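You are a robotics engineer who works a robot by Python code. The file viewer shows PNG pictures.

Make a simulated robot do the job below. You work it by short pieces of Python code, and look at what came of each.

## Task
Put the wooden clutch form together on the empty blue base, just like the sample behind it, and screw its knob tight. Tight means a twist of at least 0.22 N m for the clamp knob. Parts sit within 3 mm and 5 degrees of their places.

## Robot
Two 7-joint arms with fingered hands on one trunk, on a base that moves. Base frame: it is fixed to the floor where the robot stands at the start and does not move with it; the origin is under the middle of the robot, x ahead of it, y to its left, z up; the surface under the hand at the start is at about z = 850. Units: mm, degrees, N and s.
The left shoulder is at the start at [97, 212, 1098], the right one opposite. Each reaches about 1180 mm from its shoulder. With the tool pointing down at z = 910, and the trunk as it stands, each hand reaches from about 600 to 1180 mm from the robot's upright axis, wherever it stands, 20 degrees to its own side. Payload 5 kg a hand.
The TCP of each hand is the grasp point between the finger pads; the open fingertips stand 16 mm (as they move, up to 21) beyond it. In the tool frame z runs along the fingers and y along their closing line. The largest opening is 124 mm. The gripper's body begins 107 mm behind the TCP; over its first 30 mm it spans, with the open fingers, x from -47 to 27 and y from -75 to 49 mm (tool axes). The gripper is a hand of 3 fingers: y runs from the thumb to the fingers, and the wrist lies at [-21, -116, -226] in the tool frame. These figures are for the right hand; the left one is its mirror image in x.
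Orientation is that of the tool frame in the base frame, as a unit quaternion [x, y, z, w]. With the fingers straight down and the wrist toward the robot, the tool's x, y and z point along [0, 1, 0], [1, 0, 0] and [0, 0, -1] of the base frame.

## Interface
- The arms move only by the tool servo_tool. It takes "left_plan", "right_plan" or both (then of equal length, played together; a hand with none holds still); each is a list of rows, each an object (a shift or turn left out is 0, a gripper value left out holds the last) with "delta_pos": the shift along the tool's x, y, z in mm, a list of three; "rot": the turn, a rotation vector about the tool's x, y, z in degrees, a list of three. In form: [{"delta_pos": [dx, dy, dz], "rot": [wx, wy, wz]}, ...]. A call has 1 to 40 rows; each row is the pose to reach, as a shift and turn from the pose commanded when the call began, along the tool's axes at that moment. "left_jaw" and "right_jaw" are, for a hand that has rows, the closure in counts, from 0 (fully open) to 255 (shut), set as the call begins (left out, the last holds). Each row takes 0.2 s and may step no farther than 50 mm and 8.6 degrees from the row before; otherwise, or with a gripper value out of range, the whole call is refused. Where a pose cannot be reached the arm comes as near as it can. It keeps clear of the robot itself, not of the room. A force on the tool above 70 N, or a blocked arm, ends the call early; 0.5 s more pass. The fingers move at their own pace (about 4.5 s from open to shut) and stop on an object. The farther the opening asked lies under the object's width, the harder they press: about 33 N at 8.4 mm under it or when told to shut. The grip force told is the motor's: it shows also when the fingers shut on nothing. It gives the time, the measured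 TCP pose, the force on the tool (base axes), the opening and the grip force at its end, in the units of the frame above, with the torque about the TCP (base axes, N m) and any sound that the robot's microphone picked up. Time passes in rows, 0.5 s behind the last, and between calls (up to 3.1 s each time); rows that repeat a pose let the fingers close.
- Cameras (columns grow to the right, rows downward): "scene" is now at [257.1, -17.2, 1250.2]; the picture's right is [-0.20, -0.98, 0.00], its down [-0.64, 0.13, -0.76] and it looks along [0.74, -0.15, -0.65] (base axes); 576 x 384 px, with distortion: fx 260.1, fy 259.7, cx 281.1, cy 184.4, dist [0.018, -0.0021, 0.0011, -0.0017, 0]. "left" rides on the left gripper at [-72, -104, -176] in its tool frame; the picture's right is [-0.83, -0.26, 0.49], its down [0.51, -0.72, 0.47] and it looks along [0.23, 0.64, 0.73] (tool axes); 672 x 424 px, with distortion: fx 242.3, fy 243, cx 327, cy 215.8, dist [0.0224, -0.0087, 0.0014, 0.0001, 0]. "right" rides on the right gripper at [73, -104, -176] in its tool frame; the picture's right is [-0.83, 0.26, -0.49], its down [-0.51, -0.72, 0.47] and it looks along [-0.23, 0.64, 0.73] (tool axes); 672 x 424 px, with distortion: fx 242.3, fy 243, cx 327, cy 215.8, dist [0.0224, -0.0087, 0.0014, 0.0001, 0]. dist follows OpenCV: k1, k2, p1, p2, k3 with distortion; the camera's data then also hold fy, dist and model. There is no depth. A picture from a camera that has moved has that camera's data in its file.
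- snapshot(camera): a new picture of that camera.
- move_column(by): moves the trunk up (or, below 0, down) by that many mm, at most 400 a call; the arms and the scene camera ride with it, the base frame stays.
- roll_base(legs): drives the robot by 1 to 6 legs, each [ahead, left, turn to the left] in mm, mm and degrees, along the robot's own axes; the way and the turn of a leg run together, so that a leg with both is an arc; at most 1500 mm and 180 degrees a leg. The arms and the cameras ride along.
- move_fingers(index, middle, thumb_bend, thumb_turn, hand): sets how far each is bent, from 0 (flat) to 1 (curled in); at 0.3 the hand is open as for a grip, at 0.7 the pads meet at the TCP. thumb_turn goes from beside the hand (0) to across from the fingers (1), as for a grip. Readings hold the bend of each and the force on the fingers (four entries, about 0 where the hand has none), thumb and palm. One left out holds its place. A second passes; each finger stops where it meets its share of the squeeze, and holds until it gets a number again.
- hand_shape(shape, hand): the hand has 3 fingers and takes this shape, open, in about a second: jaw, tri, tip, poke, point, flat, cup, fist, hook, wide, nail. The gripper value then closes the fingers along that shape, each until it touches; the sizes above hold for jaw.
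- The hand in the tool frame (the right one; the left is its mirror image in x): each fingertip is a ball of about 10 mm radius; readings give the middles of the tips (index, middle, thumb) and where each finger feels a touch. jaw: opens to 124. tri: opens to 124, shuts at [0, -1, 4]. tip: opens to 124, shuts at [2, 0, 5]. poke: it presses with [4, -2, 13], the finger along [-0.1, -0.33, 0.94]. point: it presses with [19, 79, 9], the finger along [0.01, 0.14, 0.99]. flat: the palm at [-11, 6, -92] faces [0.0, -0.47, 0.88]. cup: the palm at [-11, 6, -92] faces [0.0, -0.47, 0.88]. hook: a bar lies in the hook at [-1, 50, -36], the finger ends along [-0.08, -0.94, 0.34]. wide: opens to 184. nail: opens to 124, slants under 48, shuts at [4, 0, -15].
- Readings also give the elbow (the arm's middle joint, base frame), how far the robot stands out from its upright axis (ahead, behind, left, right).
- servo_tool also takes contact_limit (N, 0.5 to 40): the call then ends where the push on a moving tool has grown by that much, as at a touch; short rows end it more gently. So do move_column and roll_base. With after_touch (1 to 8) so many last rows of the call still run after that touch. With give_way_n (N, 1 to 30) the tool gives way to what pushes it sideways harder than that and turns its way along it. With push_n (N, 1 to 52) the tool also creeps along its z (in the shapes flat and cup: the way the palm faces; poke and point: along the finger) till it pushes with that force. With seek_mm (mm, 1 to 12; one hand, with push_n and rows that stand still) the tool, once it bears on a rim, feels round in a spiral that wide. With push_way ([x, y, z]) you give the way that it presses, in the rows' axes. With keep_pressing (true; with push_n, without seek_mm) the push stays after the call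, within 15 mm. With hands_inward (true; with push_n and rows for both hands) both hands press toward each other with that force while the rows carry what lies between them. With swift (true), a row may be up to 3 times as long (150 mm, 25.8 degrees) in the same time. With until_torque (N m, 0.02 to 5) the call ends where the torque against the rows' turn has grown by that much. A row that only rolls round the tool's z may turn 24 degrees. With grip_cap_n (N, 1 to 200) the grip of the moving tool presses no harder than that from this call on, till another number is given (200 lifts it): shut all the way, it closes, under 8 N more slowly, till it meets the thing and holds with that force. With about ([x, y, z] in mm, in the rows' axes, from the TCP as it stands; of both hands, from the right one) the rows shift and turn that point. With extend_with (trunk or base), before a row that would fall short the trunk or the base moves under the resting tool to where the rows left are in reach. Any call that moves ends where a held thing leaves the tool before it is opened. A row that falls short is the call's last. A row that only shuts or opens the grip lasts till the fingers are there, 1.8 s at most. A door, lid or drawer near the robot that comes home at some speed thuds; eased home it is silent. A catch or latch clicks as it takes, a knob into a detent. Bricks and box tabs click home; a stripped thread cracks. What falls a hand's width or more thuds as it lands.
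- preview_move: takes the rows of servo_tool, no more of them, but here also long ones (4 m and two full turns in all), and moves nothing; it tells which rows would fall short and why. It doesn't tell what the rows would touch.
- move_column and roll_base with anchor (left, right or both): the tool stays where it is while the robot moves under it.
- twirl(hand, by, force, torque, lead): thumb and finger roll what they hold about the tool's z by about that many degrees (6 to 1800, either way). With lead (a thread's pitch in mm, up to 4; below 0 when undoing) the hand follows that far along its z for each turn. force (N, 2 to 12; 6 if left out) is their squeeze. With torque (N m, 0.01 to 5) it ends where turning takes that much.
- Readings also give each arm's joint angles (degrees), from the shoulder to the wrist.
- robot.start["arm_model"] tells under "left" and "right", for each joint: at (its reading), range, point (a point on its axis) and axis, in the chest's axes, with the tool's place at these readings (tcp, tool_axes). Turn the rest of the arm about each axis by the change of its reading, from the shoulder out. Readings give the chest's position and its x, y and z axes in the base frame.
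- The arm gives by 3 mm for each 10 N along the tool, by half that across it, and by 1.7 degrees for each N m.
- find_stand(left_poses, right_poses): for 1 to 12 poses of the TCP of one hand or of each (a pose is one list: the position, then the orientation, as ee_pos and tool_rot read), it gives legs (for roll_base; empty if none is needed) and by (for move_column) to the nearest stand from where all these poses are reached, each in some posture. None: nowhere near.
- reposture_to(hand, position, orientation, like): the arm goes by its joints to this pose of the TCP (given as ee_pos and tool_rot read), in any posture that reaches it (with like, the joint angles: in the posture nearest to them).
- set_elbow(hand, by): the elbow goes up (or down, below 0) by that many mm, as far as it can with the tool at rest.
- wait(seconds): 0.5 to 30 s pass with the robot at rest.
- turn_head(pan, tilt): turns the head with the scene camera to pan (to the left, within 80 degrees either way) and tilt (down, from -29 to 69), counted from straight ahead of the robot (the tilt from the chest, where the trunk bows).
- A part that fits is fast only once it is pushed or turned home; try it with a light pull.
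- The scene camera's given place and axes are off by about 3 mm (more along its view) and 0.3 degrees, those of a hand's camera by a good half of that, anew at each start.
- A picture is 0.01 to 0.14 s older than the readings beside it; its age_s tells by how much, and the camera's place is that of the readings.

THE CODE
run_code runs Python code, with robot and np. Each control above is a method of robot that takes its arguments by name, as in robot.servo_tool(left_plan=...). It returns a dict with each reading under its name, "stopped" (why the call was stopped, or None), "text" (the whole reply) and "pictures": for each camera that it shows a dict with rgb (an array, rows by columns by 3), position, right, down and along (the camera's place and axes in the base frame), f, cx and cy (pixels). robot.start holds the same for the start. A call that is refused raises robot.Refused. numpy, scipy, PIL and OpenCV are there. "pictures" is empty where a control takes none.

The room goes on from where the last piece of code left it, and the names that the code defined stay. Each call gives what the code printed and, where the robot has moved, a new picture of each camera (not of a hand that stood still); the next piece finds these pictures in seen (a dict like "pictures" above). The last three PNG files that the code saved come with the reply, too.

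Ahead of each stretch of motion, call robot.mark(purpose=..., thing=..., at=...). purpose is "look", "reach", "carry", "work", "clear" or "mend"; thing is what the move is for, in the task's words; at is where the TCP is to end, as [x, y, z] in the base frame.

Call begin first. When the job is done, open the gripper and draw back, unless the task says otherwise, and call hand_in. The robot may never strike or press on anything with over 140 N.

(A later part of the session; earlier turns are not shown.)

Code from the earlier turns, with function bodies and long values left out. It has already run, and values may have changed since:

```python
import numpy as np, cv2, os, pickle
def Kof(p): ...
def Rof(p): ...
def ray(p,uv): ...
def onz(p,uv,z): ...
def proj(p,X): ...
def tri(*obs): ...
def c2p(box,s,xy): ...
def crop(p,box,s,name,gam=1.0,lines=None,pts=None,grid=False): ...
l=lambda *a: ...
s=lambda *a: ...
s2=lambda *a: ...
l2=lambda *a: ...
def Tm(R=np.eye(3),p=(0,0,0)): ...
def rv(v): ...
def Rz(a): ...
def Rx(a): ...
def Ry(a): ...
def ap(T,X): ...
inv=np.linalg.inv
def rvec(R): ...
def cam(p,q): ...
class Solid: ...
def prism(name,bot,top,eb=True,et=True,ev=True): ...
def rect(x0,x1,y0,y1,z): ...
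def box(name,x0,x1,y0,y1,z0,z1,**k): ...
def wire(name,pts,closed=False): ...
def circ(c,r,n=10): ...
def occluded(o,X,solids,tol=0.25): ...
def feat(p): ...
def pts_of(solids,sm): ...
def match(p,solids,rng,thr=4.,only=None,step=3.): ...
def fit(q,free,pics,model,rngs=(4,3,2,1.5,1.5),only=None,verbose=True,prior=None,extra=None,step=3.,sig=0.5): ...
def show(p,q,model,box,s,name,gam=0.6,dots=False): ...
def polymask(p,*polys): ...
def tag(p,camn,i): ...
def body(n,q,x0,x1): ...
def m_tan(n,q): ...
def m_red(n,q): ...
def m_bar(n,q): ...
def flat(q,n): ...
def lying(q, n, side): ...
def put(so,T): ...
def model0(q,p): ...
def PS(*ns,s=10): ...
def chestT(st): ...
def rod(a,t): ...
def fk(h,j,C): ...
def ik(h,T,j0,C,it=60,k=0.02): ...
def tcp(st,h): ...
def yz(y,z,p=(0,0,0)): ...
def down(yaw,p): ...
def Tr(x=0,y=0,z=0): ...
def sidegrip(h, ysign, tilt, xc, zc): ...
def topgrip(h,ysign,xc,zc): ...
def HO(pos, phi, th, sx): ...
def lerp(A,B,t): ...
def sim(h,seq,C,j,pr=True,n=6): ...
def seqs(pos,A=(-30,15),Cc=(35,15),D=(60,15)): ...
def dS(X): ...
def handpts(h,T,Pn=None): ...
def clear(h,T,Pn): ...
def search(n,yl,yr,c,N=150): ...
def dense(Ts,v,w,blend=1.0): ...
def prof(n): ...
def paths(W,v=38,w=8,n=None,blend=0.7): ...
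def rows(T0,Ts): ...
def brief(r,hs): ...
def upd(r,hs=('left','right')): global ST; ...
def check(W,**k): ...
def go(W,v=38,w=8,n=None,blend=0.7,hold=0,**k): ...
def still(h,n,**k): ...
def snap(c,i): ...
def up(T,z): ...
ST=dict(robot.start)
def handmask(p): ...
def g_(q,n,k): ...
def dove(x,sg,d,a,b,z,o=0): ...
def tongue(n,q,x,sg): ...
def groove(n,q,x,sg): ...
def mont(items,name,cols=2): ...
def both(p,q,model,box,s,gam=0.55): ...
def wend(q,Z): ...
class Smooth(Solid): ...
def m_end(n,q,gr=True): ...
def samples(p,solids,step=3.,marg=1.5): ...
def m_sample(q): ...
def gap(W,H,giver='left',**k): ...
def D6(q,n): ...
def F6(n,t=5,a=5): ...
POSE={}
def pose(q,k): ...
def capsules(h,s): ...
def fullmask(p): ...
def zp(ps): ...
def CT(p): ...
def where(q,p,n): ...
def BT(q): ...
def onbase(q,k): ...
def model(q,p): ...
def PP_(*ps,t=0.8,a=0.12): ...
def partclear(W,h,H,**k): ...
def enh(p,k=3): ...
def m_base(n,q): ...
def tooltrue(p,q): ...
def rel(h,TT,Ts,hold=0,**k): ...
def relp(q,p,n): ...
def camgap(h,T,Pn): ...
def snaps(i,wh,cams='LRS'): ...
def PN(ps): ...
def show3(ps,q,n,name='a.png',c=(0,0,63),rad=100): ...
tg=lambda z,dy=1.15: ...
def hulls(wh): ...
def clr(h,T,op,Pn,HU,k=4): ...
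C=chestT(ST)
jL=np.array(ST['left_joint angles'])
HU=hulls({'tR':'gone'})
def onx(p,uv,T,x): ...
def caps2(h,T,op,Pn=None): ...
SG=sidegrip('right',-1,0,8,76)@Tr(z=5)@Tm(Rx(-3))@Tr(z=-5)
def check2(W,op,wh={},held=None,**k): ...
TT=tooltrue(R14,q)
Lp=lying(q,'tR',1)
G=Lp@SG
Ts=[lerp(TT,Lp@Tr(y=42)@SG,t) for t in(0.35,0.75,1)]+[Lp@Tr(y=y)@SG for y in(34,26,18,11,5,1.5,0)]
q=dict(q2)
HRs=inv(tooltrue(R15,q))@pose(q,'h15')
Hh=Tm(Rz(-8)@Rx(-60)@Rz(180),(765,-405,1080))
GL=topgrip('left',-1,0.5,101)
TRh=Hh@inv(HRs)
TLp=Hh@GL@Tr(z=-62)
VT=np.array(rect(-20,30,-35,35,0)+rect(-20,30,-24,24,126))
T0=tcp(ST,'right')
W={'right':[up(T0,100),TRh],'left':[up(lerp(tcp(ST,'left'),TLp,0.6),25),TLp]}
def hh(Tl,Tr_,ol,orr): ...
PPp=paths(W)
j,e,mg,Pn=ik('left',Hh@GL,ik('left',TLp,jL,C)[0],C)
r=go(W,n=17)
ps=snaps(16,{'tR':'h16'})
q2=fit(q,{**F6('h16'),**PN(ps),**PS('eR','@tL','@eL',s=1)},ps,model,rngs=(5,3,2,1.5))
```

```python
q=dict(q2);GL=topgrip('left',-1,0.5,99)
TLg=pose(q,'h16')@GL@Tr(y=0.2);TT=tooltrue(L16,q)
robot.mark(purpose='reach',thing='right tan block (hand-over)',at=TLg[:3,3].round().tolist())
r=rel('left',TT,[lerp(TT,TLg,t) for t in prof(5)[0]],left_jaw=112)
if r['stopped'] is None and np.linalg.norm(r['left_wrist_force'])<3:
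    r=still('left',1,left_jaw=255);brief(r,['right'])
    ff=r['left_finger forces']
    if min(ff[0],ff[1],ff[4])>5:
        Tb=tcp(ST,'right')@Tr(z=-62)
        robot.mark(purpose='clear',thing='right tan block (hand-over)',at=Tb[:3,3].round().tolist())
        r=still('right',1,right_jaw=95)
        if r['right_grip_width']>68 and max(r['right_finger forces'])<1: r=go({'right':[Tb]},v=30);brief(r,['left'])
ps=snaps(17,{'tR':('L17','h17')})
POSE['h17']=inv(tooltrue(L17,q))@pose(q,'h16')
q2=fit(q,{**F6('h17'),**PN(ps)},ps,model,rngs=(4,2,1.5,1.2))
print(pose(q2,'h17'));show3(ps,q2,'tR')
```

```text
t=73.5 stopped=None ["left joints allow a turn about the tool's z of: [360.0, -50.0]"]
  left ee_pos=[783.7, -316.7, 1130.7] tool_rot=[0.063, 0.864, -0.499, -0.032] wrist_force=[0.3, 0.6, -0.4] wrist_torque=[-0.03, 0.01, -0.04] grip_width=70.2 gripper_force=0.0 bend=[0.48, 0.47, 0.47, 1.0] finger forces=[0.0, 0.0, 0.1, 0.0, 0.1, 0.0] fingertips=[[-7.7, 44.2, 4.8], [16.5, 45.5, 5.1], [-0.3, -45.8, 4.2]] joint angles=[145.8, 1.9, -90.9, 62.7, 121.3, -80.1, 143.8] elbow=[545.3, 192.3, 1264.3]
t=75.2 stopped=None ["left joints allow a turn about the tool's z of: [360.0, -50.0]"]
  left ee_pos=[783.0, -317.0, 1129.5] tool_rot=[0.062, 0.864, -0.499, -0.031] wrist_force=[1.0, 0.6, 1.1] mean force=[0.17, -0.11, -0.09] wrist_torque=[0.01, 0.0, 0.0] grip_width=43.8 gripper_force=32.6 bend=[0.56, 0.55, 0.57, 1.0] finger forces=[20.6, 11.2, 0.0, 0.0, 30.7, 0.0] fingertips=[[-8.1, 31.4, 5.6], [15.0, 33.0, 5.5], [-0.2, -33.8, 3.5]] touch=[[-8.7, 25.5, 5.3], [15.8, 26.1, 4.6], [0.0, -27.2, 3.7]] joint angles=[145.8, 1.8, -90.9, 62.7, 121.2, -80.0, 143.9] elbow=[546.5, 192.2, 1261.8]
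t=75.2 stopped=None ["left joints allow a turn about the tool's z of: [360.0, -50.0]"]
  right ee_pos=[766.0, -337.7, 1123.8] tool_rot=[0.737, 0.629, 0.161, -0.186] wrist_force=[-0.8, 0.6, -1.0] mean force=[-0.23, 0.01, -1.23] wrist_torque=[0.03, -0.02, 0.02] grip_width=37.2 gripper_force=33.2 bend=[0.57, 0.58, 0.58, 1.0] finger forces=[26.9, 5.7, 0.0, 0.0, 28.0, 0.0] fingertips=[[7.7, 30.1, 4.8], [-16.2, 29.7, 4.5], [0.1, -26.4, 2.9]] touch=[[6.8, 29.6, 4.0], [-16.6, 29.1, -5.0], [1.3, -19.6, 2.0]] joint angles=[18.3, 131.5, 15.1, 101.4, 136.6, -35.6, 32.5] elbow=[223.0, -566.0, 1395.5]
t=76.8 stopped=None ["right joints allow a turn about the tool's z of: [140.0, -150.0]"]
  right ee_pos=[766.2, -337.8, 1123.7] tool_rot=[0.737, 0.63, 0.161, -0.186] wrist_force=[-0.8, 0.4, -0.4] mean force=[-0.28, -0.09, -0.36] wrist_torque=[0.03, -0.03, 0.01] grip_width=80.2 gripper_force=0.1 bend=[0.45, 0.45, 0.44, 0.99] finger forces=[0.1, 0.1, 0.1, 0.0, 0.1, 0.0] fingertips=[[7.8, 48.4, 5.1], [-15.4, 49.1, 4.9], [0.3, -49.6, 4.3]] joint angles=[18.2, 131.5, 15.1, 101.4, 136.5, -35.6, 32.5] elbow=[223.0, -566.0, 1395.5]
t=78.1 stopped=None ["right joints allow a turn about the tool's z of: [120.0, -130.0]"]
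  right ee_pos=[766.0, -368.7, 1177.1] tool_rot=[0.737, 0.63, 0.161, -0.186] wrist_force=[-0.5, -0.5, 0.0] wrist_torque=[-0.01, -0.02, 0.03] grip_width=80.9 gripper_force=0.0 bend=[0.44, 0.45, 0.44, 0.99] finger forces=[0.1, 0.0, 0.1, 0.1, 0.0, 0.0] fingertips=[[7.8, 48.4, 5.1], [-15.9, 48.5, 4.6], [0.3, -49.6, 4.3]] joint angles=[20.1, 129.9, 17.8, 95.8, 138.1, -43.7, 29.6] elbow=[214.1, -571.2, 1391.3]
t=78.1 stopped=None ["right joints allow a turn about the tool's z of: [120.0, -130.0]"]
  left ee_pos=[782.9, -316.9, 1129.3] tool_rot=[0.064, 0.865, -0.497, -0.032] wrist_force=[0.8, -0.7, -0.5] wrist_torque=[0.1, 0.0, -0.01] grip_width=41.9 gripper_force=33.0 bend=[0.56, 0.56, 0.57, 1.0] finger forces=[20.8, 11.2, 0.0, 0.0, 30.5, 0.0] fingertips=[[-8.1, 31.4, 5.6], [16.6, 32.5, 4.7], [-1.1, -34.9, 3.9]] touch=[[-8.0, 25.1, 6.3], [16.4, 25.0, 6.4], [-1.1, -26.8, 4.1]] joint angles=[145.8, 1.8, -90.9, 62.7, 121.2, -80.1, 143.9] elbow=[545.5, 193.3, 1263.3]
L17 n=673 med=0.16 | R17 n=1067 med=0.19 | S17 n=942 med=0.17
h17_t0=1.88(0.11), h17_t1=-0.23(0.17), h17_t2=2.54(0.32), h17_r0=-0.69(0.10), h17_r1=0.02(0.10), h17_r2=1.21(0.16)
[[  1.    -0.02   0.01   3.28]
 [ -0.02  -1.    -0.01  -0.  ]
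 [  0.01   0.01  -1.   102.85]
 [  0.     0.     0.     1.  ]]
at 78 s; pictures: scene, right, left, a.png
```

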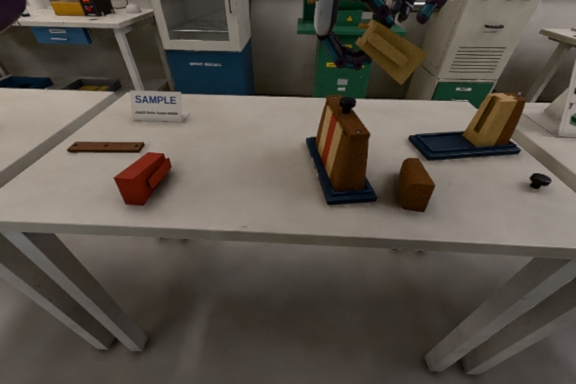

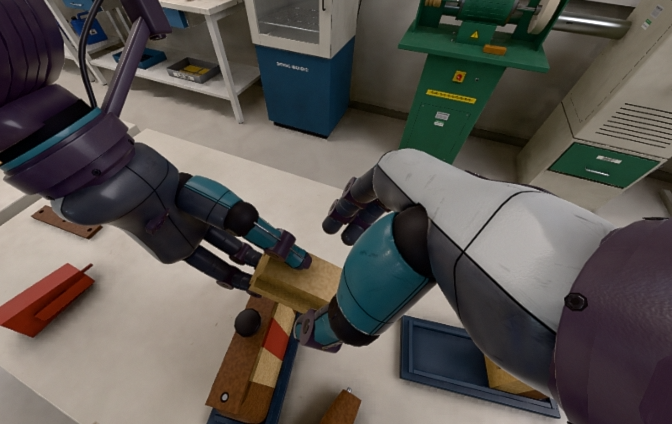

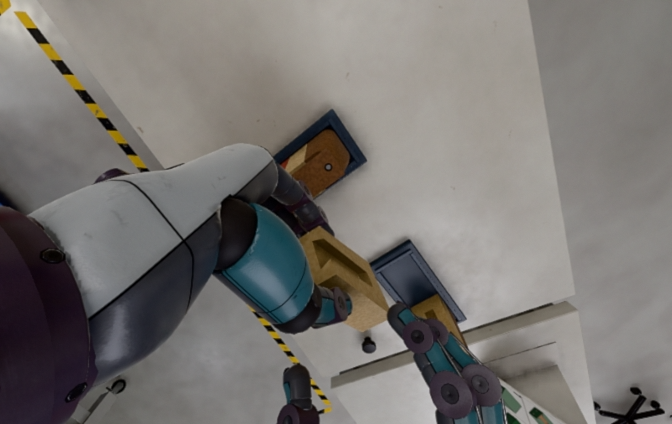

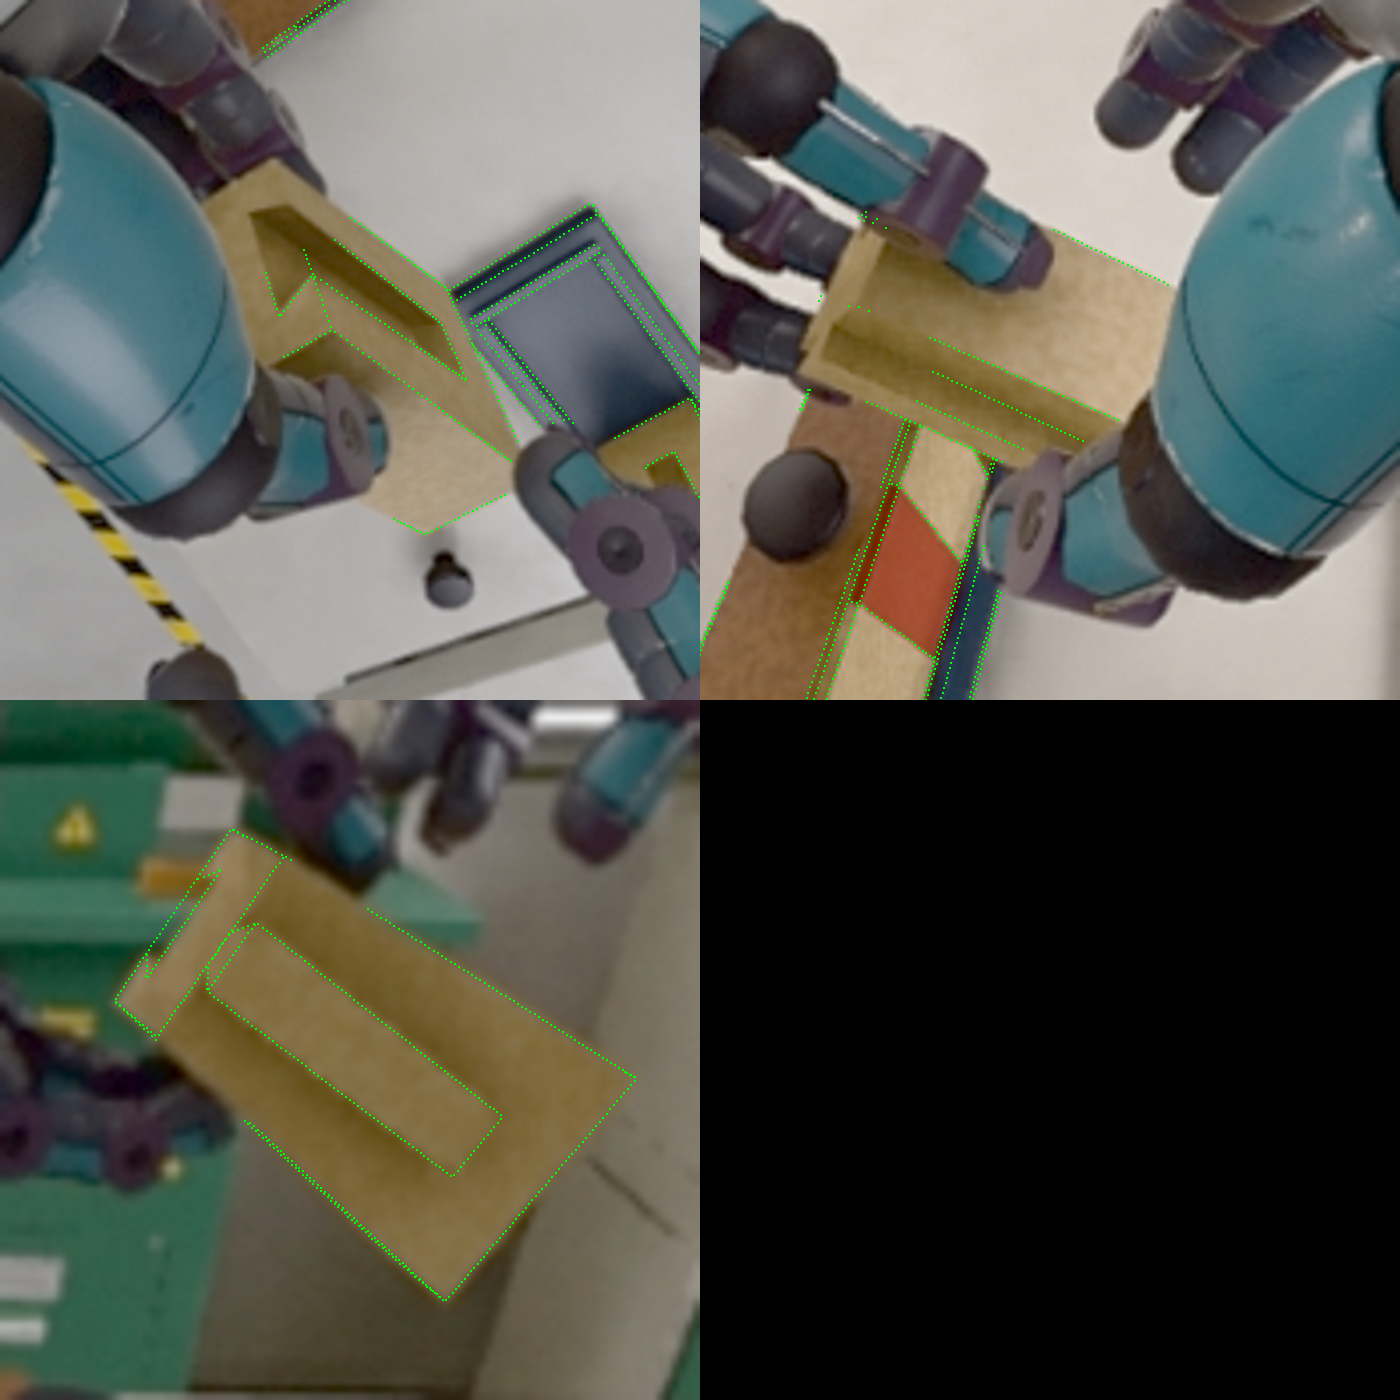

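```python
q=dict(q2);HLt=pose(q,'h17')
SGe=sidegrip('right',1,30,23.5,54)
G=lying(q,'eR',1)@SGe;hov=up(G,62)
TL1=Tm((BT(q)@Tm(Rz(180))@inv(HLt))[:3,:3],(840,-285,1165))
T0=tcp(ST,'right');TL0=tcp(ST,'left')
vR=lerp(T0,hov,0.4);vR[:3,3]=(700,-450,1140)
W={'right':[vR,hov],'left':[up(lerp(TL0,TL1,0.5),15),TL1]}
check2(W,dict(left=43,right=78),{'tR':'gone'},{'left':(HLt,VT)})
def partgap(W,h,H,op,**k):
    PPp=paths(W,**k);oth='left' if h=='right' else 'right';o=[]
    n=len(list(PPp.values())[0])
    for a,b in zip(PPp.get(h,[tcp(ST,h)]*n),PPp.get(oth,[tcp(ST,oth)]*n)):
        N,X,R=caps2(oth,b,op);X=ap(inv(a@H),X);o.append((round((np.linalg.norm(np.maximum(np.abs(X-[0,0,63])-[30,35,63],0),axis=1)-R).min()),hh(*((a,b,44,op) if h=='left' else (b,a,op,44)))[0]))
    print(o)
partgap(W,'left',HLt,78)
print(ap(SGe,[[8,31,5],[-16,31,5],[0,-31,4]]),clr('right',G,76,None,hulls({'tR':'gone'})))
```

```text
rows 15 ['every row is in reach']
  right margin 15 camgap 3 [-28. 111.  57.  89. 149. -84. -45.] [(('eR', 'thumb'), 24), (('St', 'fing'), 46), (('Se', 'fing'), 46), (('Sr', 'fing'), 50), (('Sb', 'fing'), 52), (('Sk', 'fing'), 56)]
  left margin 15 camgap 50 [148.  -6. -86.  59.  77. -85.  59.] [(('Sk', 'part'), 20), (('Sb', 'part'), 47), (('Sr', 'part'), 55), (('St', 'part'), 55), (('Se', 'part'), 55), (('Sk', 'fing'), 59)]
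[(15, 29), (12, 29), (14, 37), (20, 52), (28, 69), (36, 83), (40, 93), (42, 97), (51, 106), (57, 117), (70, 127), (85, 140), (100, 156), (113, 172), (120, 180)]
[[54.5   5.87 45.84]
 [54.5  -6.13 66.62]
 [-7.5   2.73 53.27]] [(('eR', 'thumb'), 14), (('ta', 'fing'), 14), (('Sb', 'fing'), 21), (('St', 'fing'), 41)]
at 78 s; pictures: scene
```

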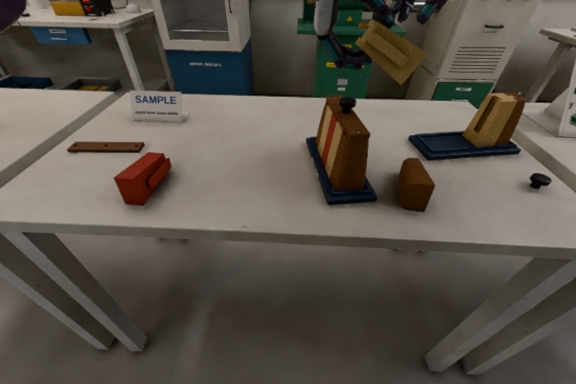

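```python
SGe=Tr(y=-2.3)@sidegrip('right',1,30,24.5,54)
G=lying(q,'eR',1)@SGe;hov=up(G,62)
vR=lerp(T0,hov,0.3);vR[:3,3]=(715,-450,1175);TL1=up(TL1,5)
W={'right':[vR,hov],'left':[up(lerp(TL0,TL1,0.5),18),TL1]}
ok=check2(W,dict(left=43,right=78),{'tR':'gone'},{'left':(HLt,VT)});partgap(W,'left',HLt,78)
if ok:
    robot.mark(purpose='reach',thing='right brown end block',at=G[:3,3].round().tolist())
    r=go(W)
    POSE['h18']=HLt.copy();ps=snaps(18,{'tR':('L18','h18')})
    q2=fit(q,{**F6('h18',1,1),**PN(ps),**PS('eR',s=2)},ps,model,rngs=(3,2,1.5,1.2))
    print(inv(tooltrue(R18,q2))@lying(q2,'eR',1)@SGe);show3(ps,q2,'eR',rad=130)
```

```text
rows 15 ['every row is in reach']
  right margin 15 camgap 3 [-28. 111.  57.  89. 149. -84. -45.] [(('eR', 'thumb'), 21), (('St', 'fing'), 45), (('Se', 'fing'), 45), (('Sr', 'fing'), 49), (('Sb', 'fing'), 50), (('Sk', 'fing'), 52)]
  left margin 15 camgap 50 [148.  -6. -86.  58.  77. -85.  59.] [(('Sk', 'part'), 21), (('Sb', 'part'), 49), (('Sk', 'fing'), 59), (('Sr', 'part'), 59), (('St', 'part'), 59), (('Se', 'part'), 59)]
[(18, 31), (21, 36), (29, 48), (38, 64), (42, 76), (38, 82), (35, 88), (37, 92), (45, 103), (54, 114), (68, 126), (84, 141), (100, 159), (114, 175), (122, 184)]
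t=81.6 stopped=None ["left joints allow a turn about the tool's z of: [90.0, -50.0]", "right joints allow a turn about the tool's z of: [190.0, -60.0]"]
  right ee_pos=[623.3, -387.5, 947.4] tool_rot=[0.185, 0.935, 0.059, -0.296] wrist_force=[0.1, -0.5, 0.4] wrist_torque=[0.0, -0.02, 0.01] grip_width=80.9 gripper_force=0.1 bend=[0.44, 0.45, 0.44, 0.99] finger forces=[0.1, 0.0, 0.0, 0.1, 0.0, 0.0] fingertips=[[7.8, 48.4, 5.1], [-15.9, 48.5, 4.6], [0.3, -49.6, 4.3]] joint angles=[-18.5, 114.5, 43.4, 89.1, 154.7, -81.0, -49.5] elbow=[287.2, -637.0, 1209.0]
  left ee_pos=[837.6, -283.3, 1171.7] tool_rot=[0.743, 0.67, -0.002, -0.001] wrist_force=[0.2, 0.5, -2.3] wrist_torque=[-0.01, -0.01, 0.01] grip_width=41.5 gripper_force=32.7 bend=[0.56, 0.56, 0.57, 1.0] finger forces=[20.4, 11.1, 0.0, 0.0, 31.6, 0.0] fingertips=[[-7.8, 31.0, 4.4], [16.6, 32.5, 4.7], [0.4, -34.7, 3.5]] touch=[[-8.6, 24.6, 5.8], [16.3, 25.5, 6.4], [0.1, -28.4, 3.3]] joint angles=[151.0, -5.2, -90.2, 59.1, 81.5, -81.7, 59.9] elbow=[522.6, 132.9, 1300.0]
L18 n=867 med=0.16 | R18 n=525 med=0.17 | S18 n=862 med=0.18
h18_t0=0.40(0.09), h18_t1=-0.00(0.15), h18_t2=-0.41(0.21), h18_r0=0.24(0.12), h18_r1=0.07(0.09), h18_r2=-0.94(0.16), eR_x=562.85(0.20), eR_y=-390.81(0.26), eR_a=-22.44(0.13)
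[[  1.    -0.    -0.   -38.06]
 [  0.     1.    -0.    -3.52]
 [  0.     0.     1.    48.68]
 [  0.     0.     0.     1.  ]]
at 82 s; pictures: scene, right, left, a.png
```

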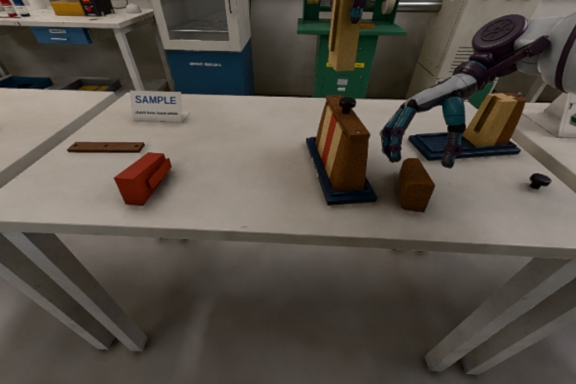

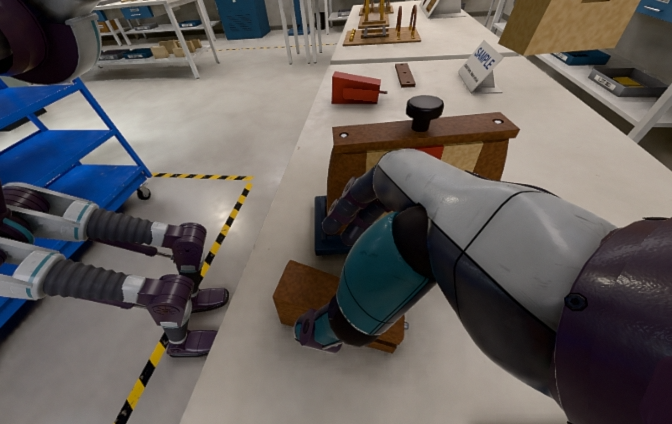

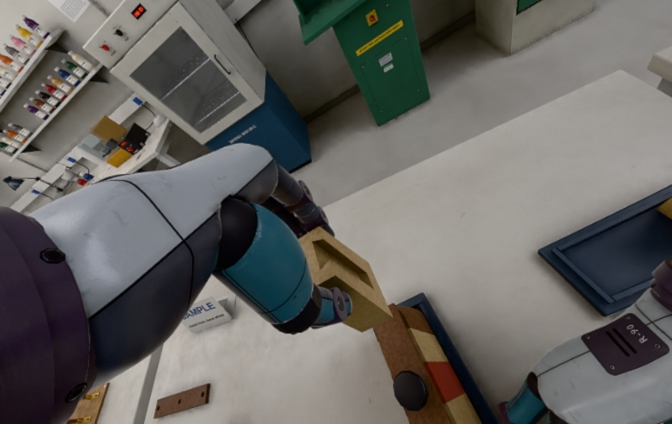

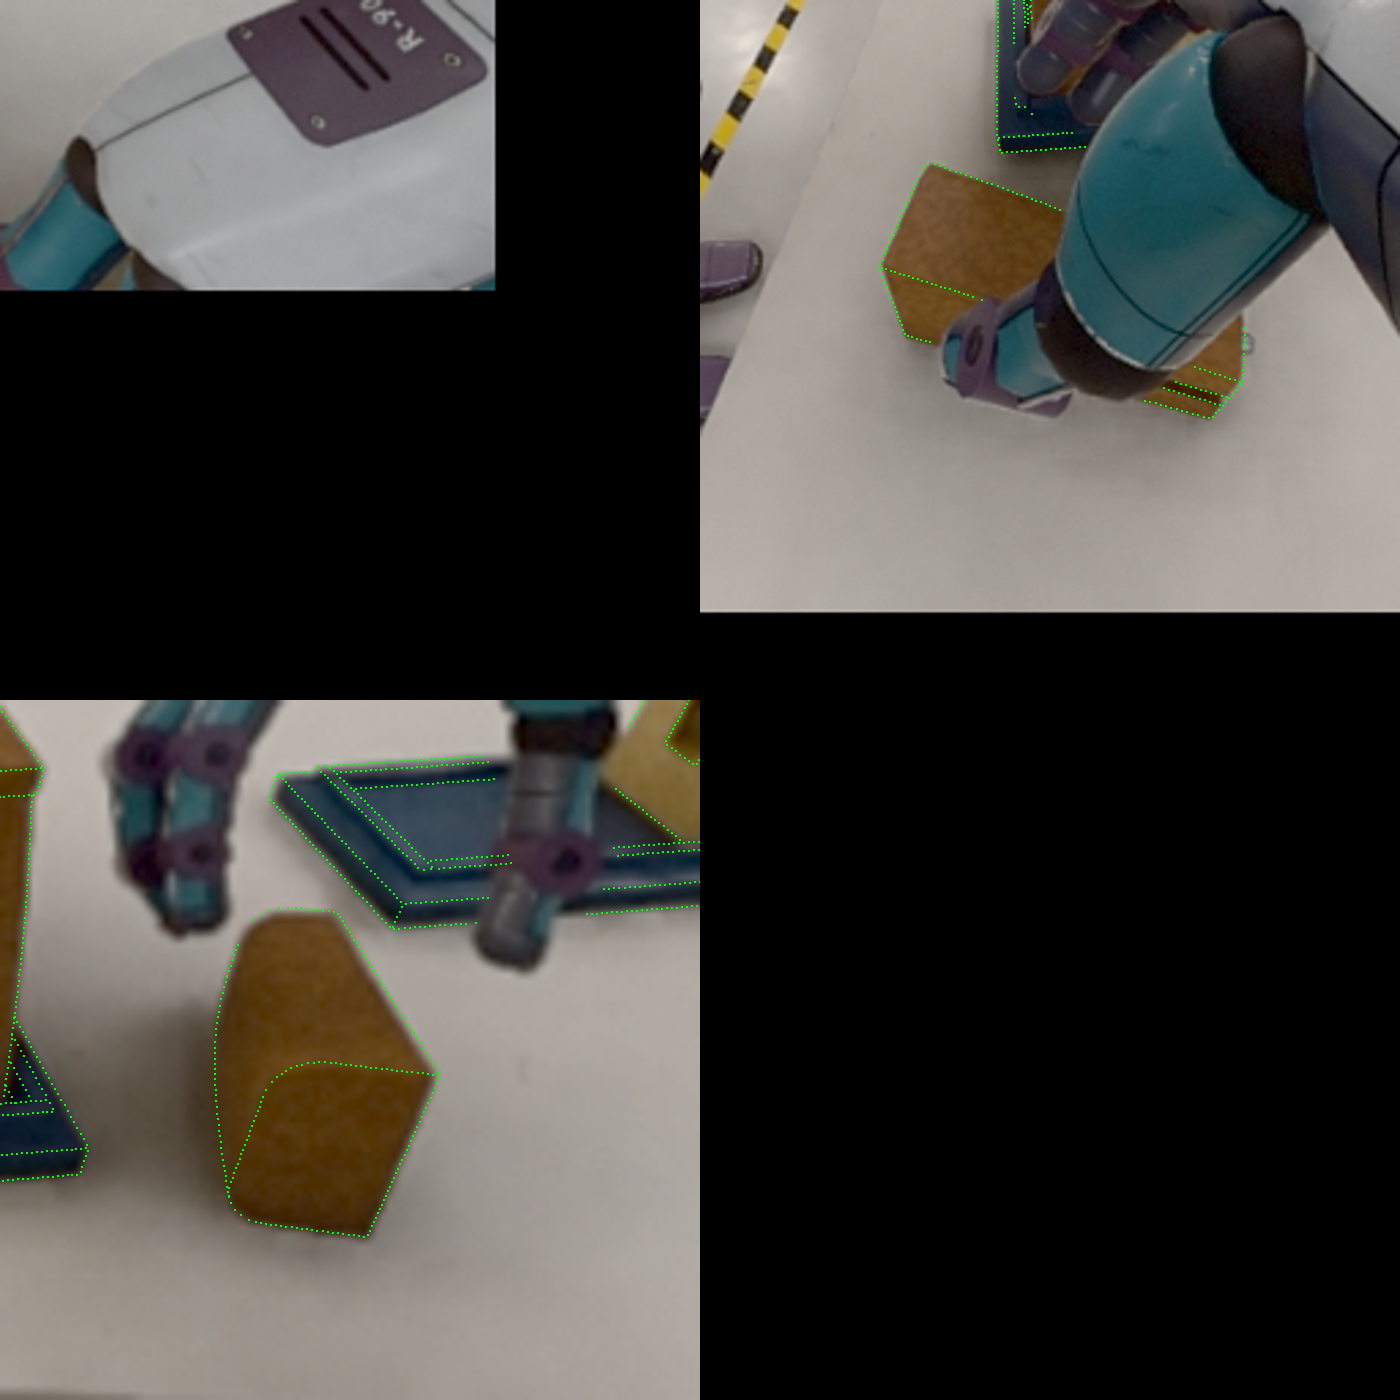

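```python
q=dict(q2);TT=tooltrue(R18,q);Lp=lying(q,'eR',1);G=Lp@SGe
robot.mark(purpose='reach',thing='right brown end block',at=G[:3,3].round().tolist())
r=rel('right',TT,[lerp(TT,G,t) for t in prof(5)[0]],right_jaw=115)
if r['stopped'] is None and np.linalg.norm(r['right_wrist_force'])<3: r=still('right',1,right_jaw=255)
POSE['h19']=Lp.copy();ps=snaps(19,{'tR':('L19','h18'),'eR':'h19'})
q2=fit(q,{**F6('h19',3,3),**PN(ps)},ps,model,rngs=(4,2,1.5,1.2))
show3(ps[1:],q2,'eR')
HRe=inv(tooltrue(R19,q2))@pose(q2,'h19');print(ap(inv(HRe),[t for t in ST['right_touch'] if t]))
print('cart wheel',onz(cam(R18,q),[(145,200),(250,178),(120,420),(0,345),(208,350),(228,295),(170,355)],0))
VE=np.array(rect(0,50,-35,35,0)+rect(0,32,-24,24,136))
tg=lambda z,x=-60.6,y=-0.7:BT(q)@Tm(Rz(180),(x,y,z))@inv(HRe)
T0=tcp(ST,'right');mid=lerp(T0,tg(30),0.55);mid[:3,3]=(700,-480,975)
W={'right':[up(T0,55),mid,tg(50,-64),tg(28)]}
check2(W,42,{'tR':'gone','eR':'gone'},{'right':(HRe,VE)});partgap(W,'left',HLt,42)
```

```text
t=83.0 stopped=None ["right joints allow a turn about the tool's z of: [210.0, -70.0]"]
  right ee_pos=[626.5, -391.5, 884.7] tool_rot=[0.186, 0.935, 0.06, -0.296] wrist_force=[-0.9, 0.2, -0.7] wrist_torque=[-0.01, 0.0, 0.0] grip_width=68.0 gripper_force=0.1 bend=[0.49, 0.48, 0.48, 1.0] finger forces=[0.0, 0.0, 0.0, 0.0, 0.0, 0.0] fingertips=[[8.3, 43.2, 3.8], [-16.3, 44.3, 5.0], [0.3, -45.7, 4.1]] joint angles=[-24.0, 114.9, 42.7, 88.2, 154.6, -77.5, -54.2] elbow=[302.0, -638.0, 1188.1]
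t=85.0 stopped=None ["right joints allow a turn about the tool's z of: [210.0, -70.0]"]
  right ee_pos=[626.4, -391.9, 884.4] tool_rot=[0.186, 0.935, 0.06, -0.296] wrist_force=[0.3, 0.0, 0.3] mean force=[-0.03, 0.1, 0.08] wrist_torque=[0.01, 0.03, -0.04] grip_width=36.5 gripper_force=32.7 bend=[0.58, 0.59, 0.57, 1.0] finger forces=[21.3, 11.0, 0.1, 0.0, 31.9, 0.1] fingertips=[[8.8, 28.4, 4.7], [-14.9, 26.9, 4.1], [0.1, -29.0, 3.0]] touch=[[10.0, 21.4, 5.1], [-14.6, 19.7, 3.3], [1.6, -22.8, 0.5]] joint angles=[-24.0, 114.9, 42.6, 88.2, 154.5, -77.5, -54.2] elbow=[302.1, -635.7, 1189.5]
L19 n=834 med=0.19 | R19 n=729 med=0.17 | S19 n=767 med=0.16
h19_t0=-0.03(0.18), h19_t1=0.83(0.25), h19_t2=0.71(0.20), h19_r0=0.36(0.26), h19_r1=1.14(0.20), h19_r2=-5.08(0.17)
[[45.49  7.4  44.44]
 [44.34 -3.41 66.65]
 [ 1.31  3.16 53.17]]
cart wheel [[-630.45  976.27    0.  ]
 [ 130.95 1069.97    0.  ]
 [-226.64 -324.83    0.  ]
 [-950.95   40.31    0.  ]
 [  60.54 -130.03    0.  ]
 [ 108.55  113.84    0.  ]
 [-103.91 -124.51    0.  ]]
rows 15 ['every row is in reach']
  right margin 11 camgap 1 [ -23.   91.   55.   95.  148.  -40. -136.] [(('ta', 'part'), 13), (('B_', 'part'), 19), (('ta', 'fing'), 27), (('tL', 'thumb'), 32), (('Sb', 'fing'), 36), (('Sb', 'part'), 45)]
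[(147, 214), (130, 197), (125, 187), (129, 185), (134, 185), (139, 188), (143, 193), (148, 200), (154, 209), (163, 219), (172, 229), (182, 240), (194, 251), (207, 267), (217, 280)]
at 85 s; pictures: scene, right, a.png
```

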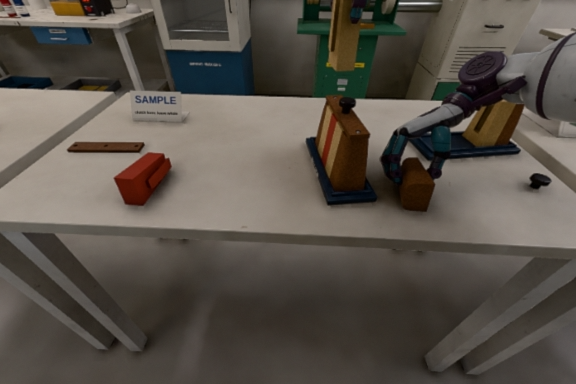

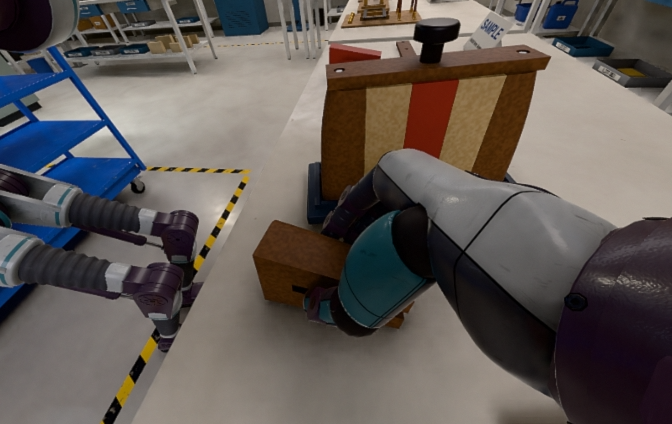

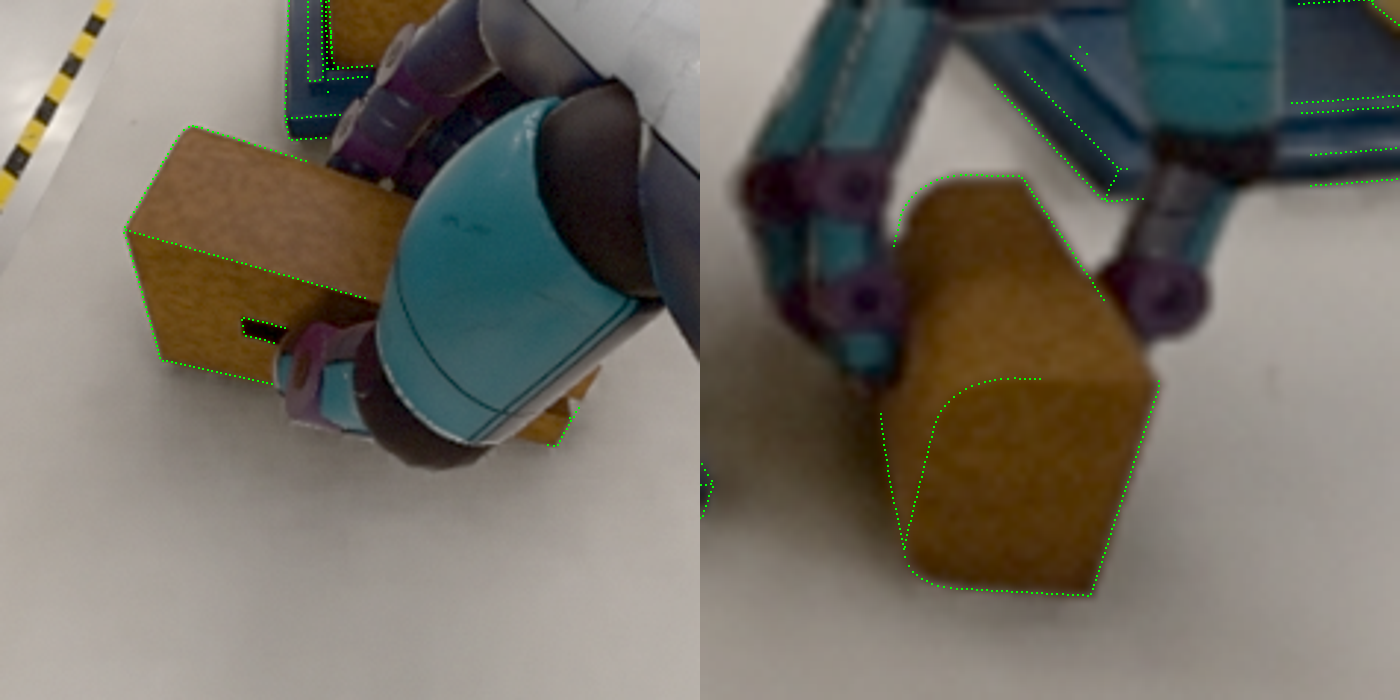

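```python
q=dict(q2)
robot.mark(purpose='carry',thing='brown end block to the left end of the base',at=tg(0)[:3,3].round().tolist())
r=go(W)
POSE['h20']=HRe.copy();ps=snaps(20,{'tR':('L20','h18'),'eR':('R20','h20')})
q2=fit(q,{**F6('h20',3,3),**PN(ps),**PS('@tL','@eL',s=.5)},ps,model,rngs=(4,2,1.5,1.2))
relp(q2,R20,'eR');show3(ps,q2,'eR',c=(10,0,30),rad=120)
```

```text
t=88.5 stopped=None ["right joints allow a turn about the tool's z of: [20.0, -270.0]"]
  right ee_pos=[767.6, -558.6, 952.8] tool_rot=[-0.002, 0.866, 0.01, 0.501] wrist_force=[0.4, 0.6, -2.3] wrist_torque=[0.01, 0.01, 0.02] grip_width=36.0 gripper_force=33.0 bend=[0.58, 0.59, 0.57, 1.0] finger forces=[21.4, 10.7, 0.0, 0.0, 32.0, 0.0] fingertips=[[8.8, 28.4, 4.7], [-14.9, 26.9, 4.1], [0.4, -28.5, 2.8]] touch=[[10.3, 22.2, 4.7], [-14.2, 20.5, 4.1], [2.0, -23.4, 1.6]] joint angles=[-16.0, 91.6, 48.5, 94.8, 148.1, -40.1, -136.1] elbow=[140.8, -690.0, 1105.5]
L20 n=789 med=0.23 | R20 n=956 med=0.20 | S20 n=760 med=0.18
h20_t0=0.26(0.13), h20_t1=-0.59(0.20), h20_t2=-1.15(0.15), h20_r0=-0.15(0.14), h20_r1=-0.24(0.13), h20_r2=0.24(0.15), @tL_x=40.29(0.22), @tL_y=-1.11(0.36), @tL_a=-0.56(0.39), @eL_x=60.66(0.43), @eL_y=-0.73(0.41), @eL_a=0.43(0.47)
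eR on base [-63.57  -0.08  30.51] [  -0.03    0.13 -179.67] top [-63.85  -0.15 156.07]
at 89 s; pictures: scene, right, a.png
```

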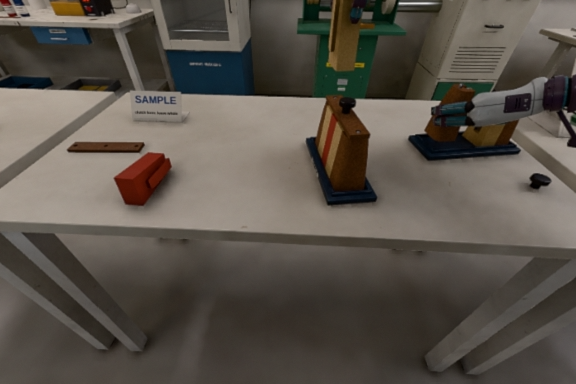

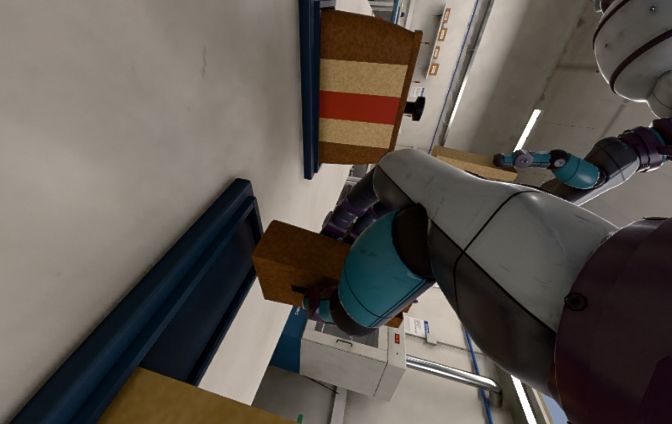

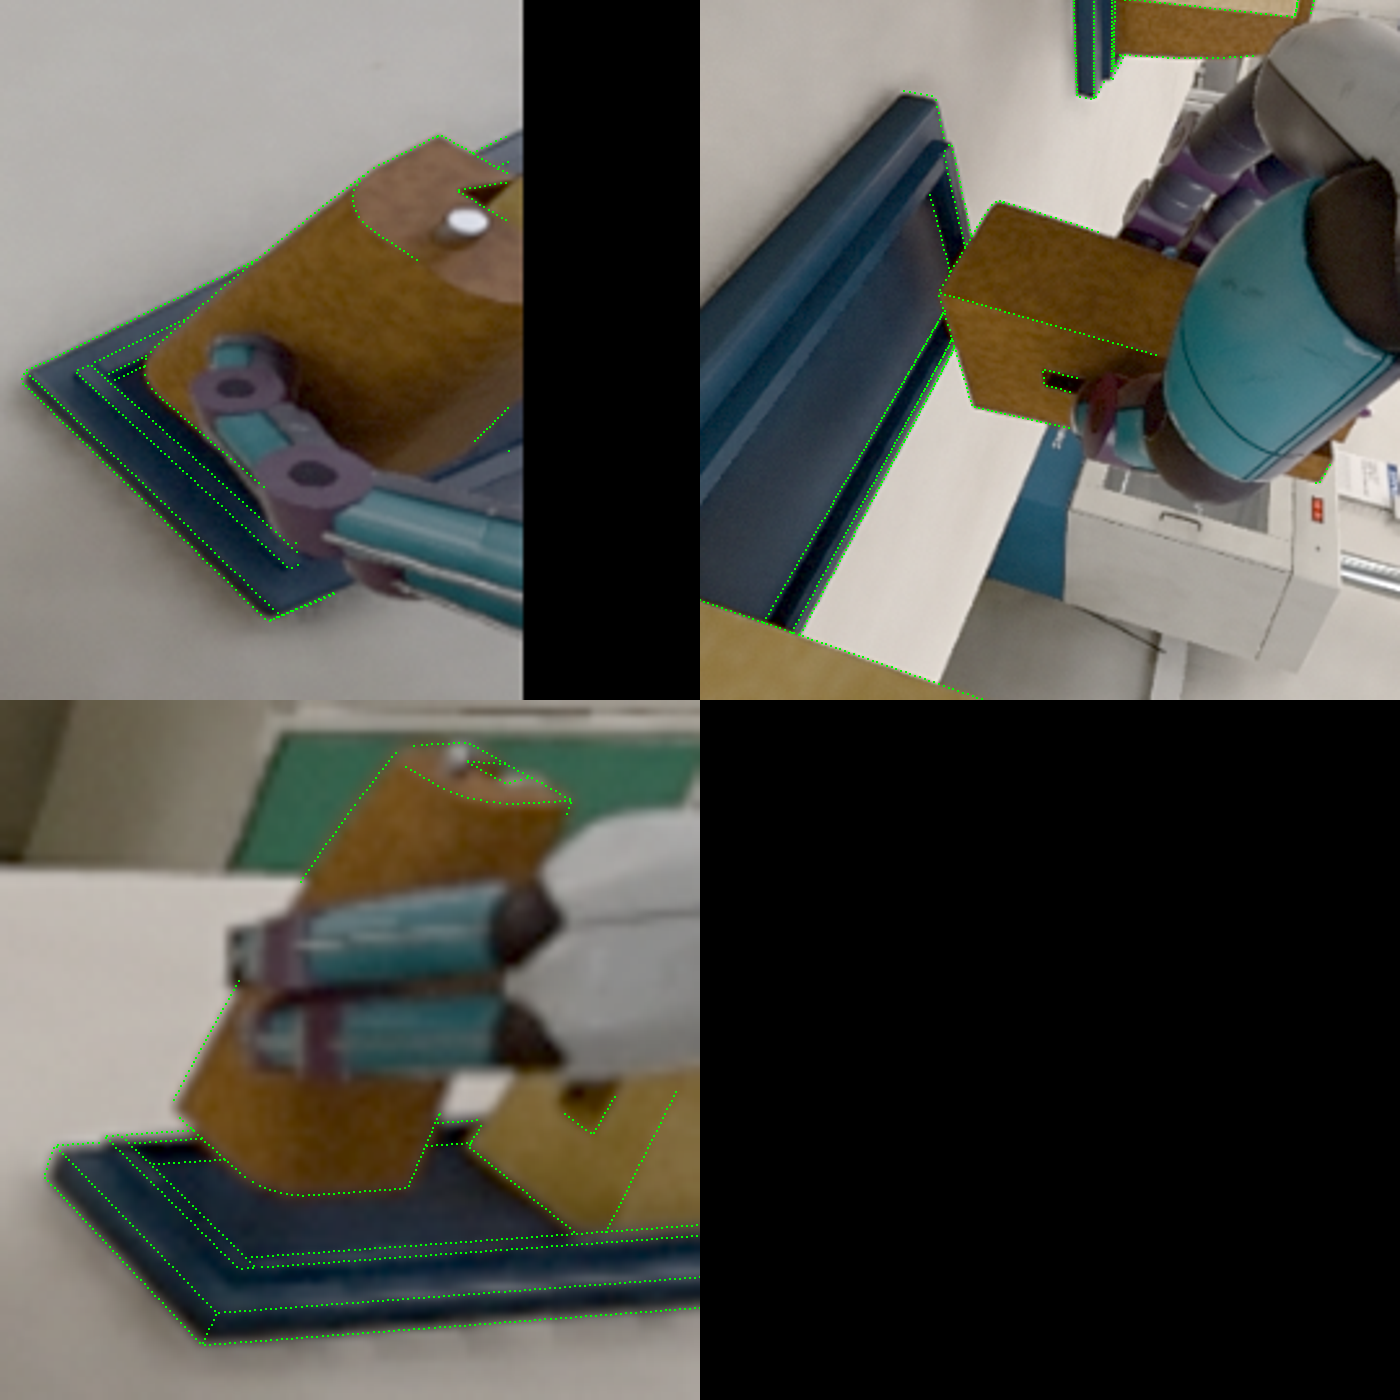

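```python
q=dict(q2);HRe=pose(q,'h20');TT=tooltrue(R20,q)
tg=lambda z,x=-60.5,y=-0.4:BT(q)@Tm(Rz(180),(x,y,z))@inv(HRe)
robot.mark(purpose='carry',thing='brown end block to the left end of the base',at=tg(0)[:3,3].round().tolist())
r=rel('right',TT,[lerp(TT,tg(20),0.5)]+[tg(z) for z in(20,15.5,11.5,8.5,6,4,2.2,0.8,-0.3,-1.2)],hold=2,contact_limit=4)
POSE['h21']=HRe.copy();ps=snaps(21,{'tR':('L21','h18'),'eR':('R21','h21')})
q2=fit(q,{**F6('h21',.5,.5),**PN(ps)},ps,model,rngs=(3,1.5,1.2))
relp(q2,R21,'eR');show3(ps,q2,'eR',c=(10,0,30),rad=120)
```

```text
t=91.4 stopped=stopped in row 12 (right hand): the force on the tool changed by as much as was asked; the commanded pose now lies on the row's line, as far along as the tool got ["right joints allow a turn about the tool's z of: [10.0, -270.0]", "stopped in row 12 (right hand): the force on the tool changed by as much as was asked; the commanded pose now lies on the row's line, as far along as the tool got"]
  right ee_pos=[768.5, -562.2, 923.9] tool_rot=[0.001, 0.866, 0.007, 0.5] wrist_force=[0.5, -0.2, -0.3] wrist_torque=[-0.04, 0.04, 0.01] grip_width=34.7 gripper_force=33.4 bend=[0.58, 0.6, 0.57, 1.0] finger forces=[21.4, 10.3, 0.1, 0.0, 31.2, 0.1] fingertips=[[7.6, 28.2, 5.3], [-14.6, 26.4, 3.6], [1.5, -28.9, 3.6]] touch=[[10.0, 22.1, 5.7], [-13.4, 19.2, 4.2], [1.6, -22.6, 0.5]] joint angles=[-17.8, 91.9, 46.6, 94.3, 151.6, -38.0, -140.8] elbow=[142.9, -687.9, 1100.3]
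L21 n=831 med=0.22 | R21 n=820 med=0.25 | S21 n=743 med=0.17
h21_t0=-0.51(0.11), h21_t1=0.21(0.18), h21_t2=-0.29(0.17), h21_r0=0.08(0.14), h21_r1=-0.77(0.13), h21_r2=-0.43(0.16)
eR on base [-60.63   0.32   0.16] [  0.2   -0.73 179.42] top [-59.03   0.74 125.72]
at 91 s; pictures: scene, right, a.png
```

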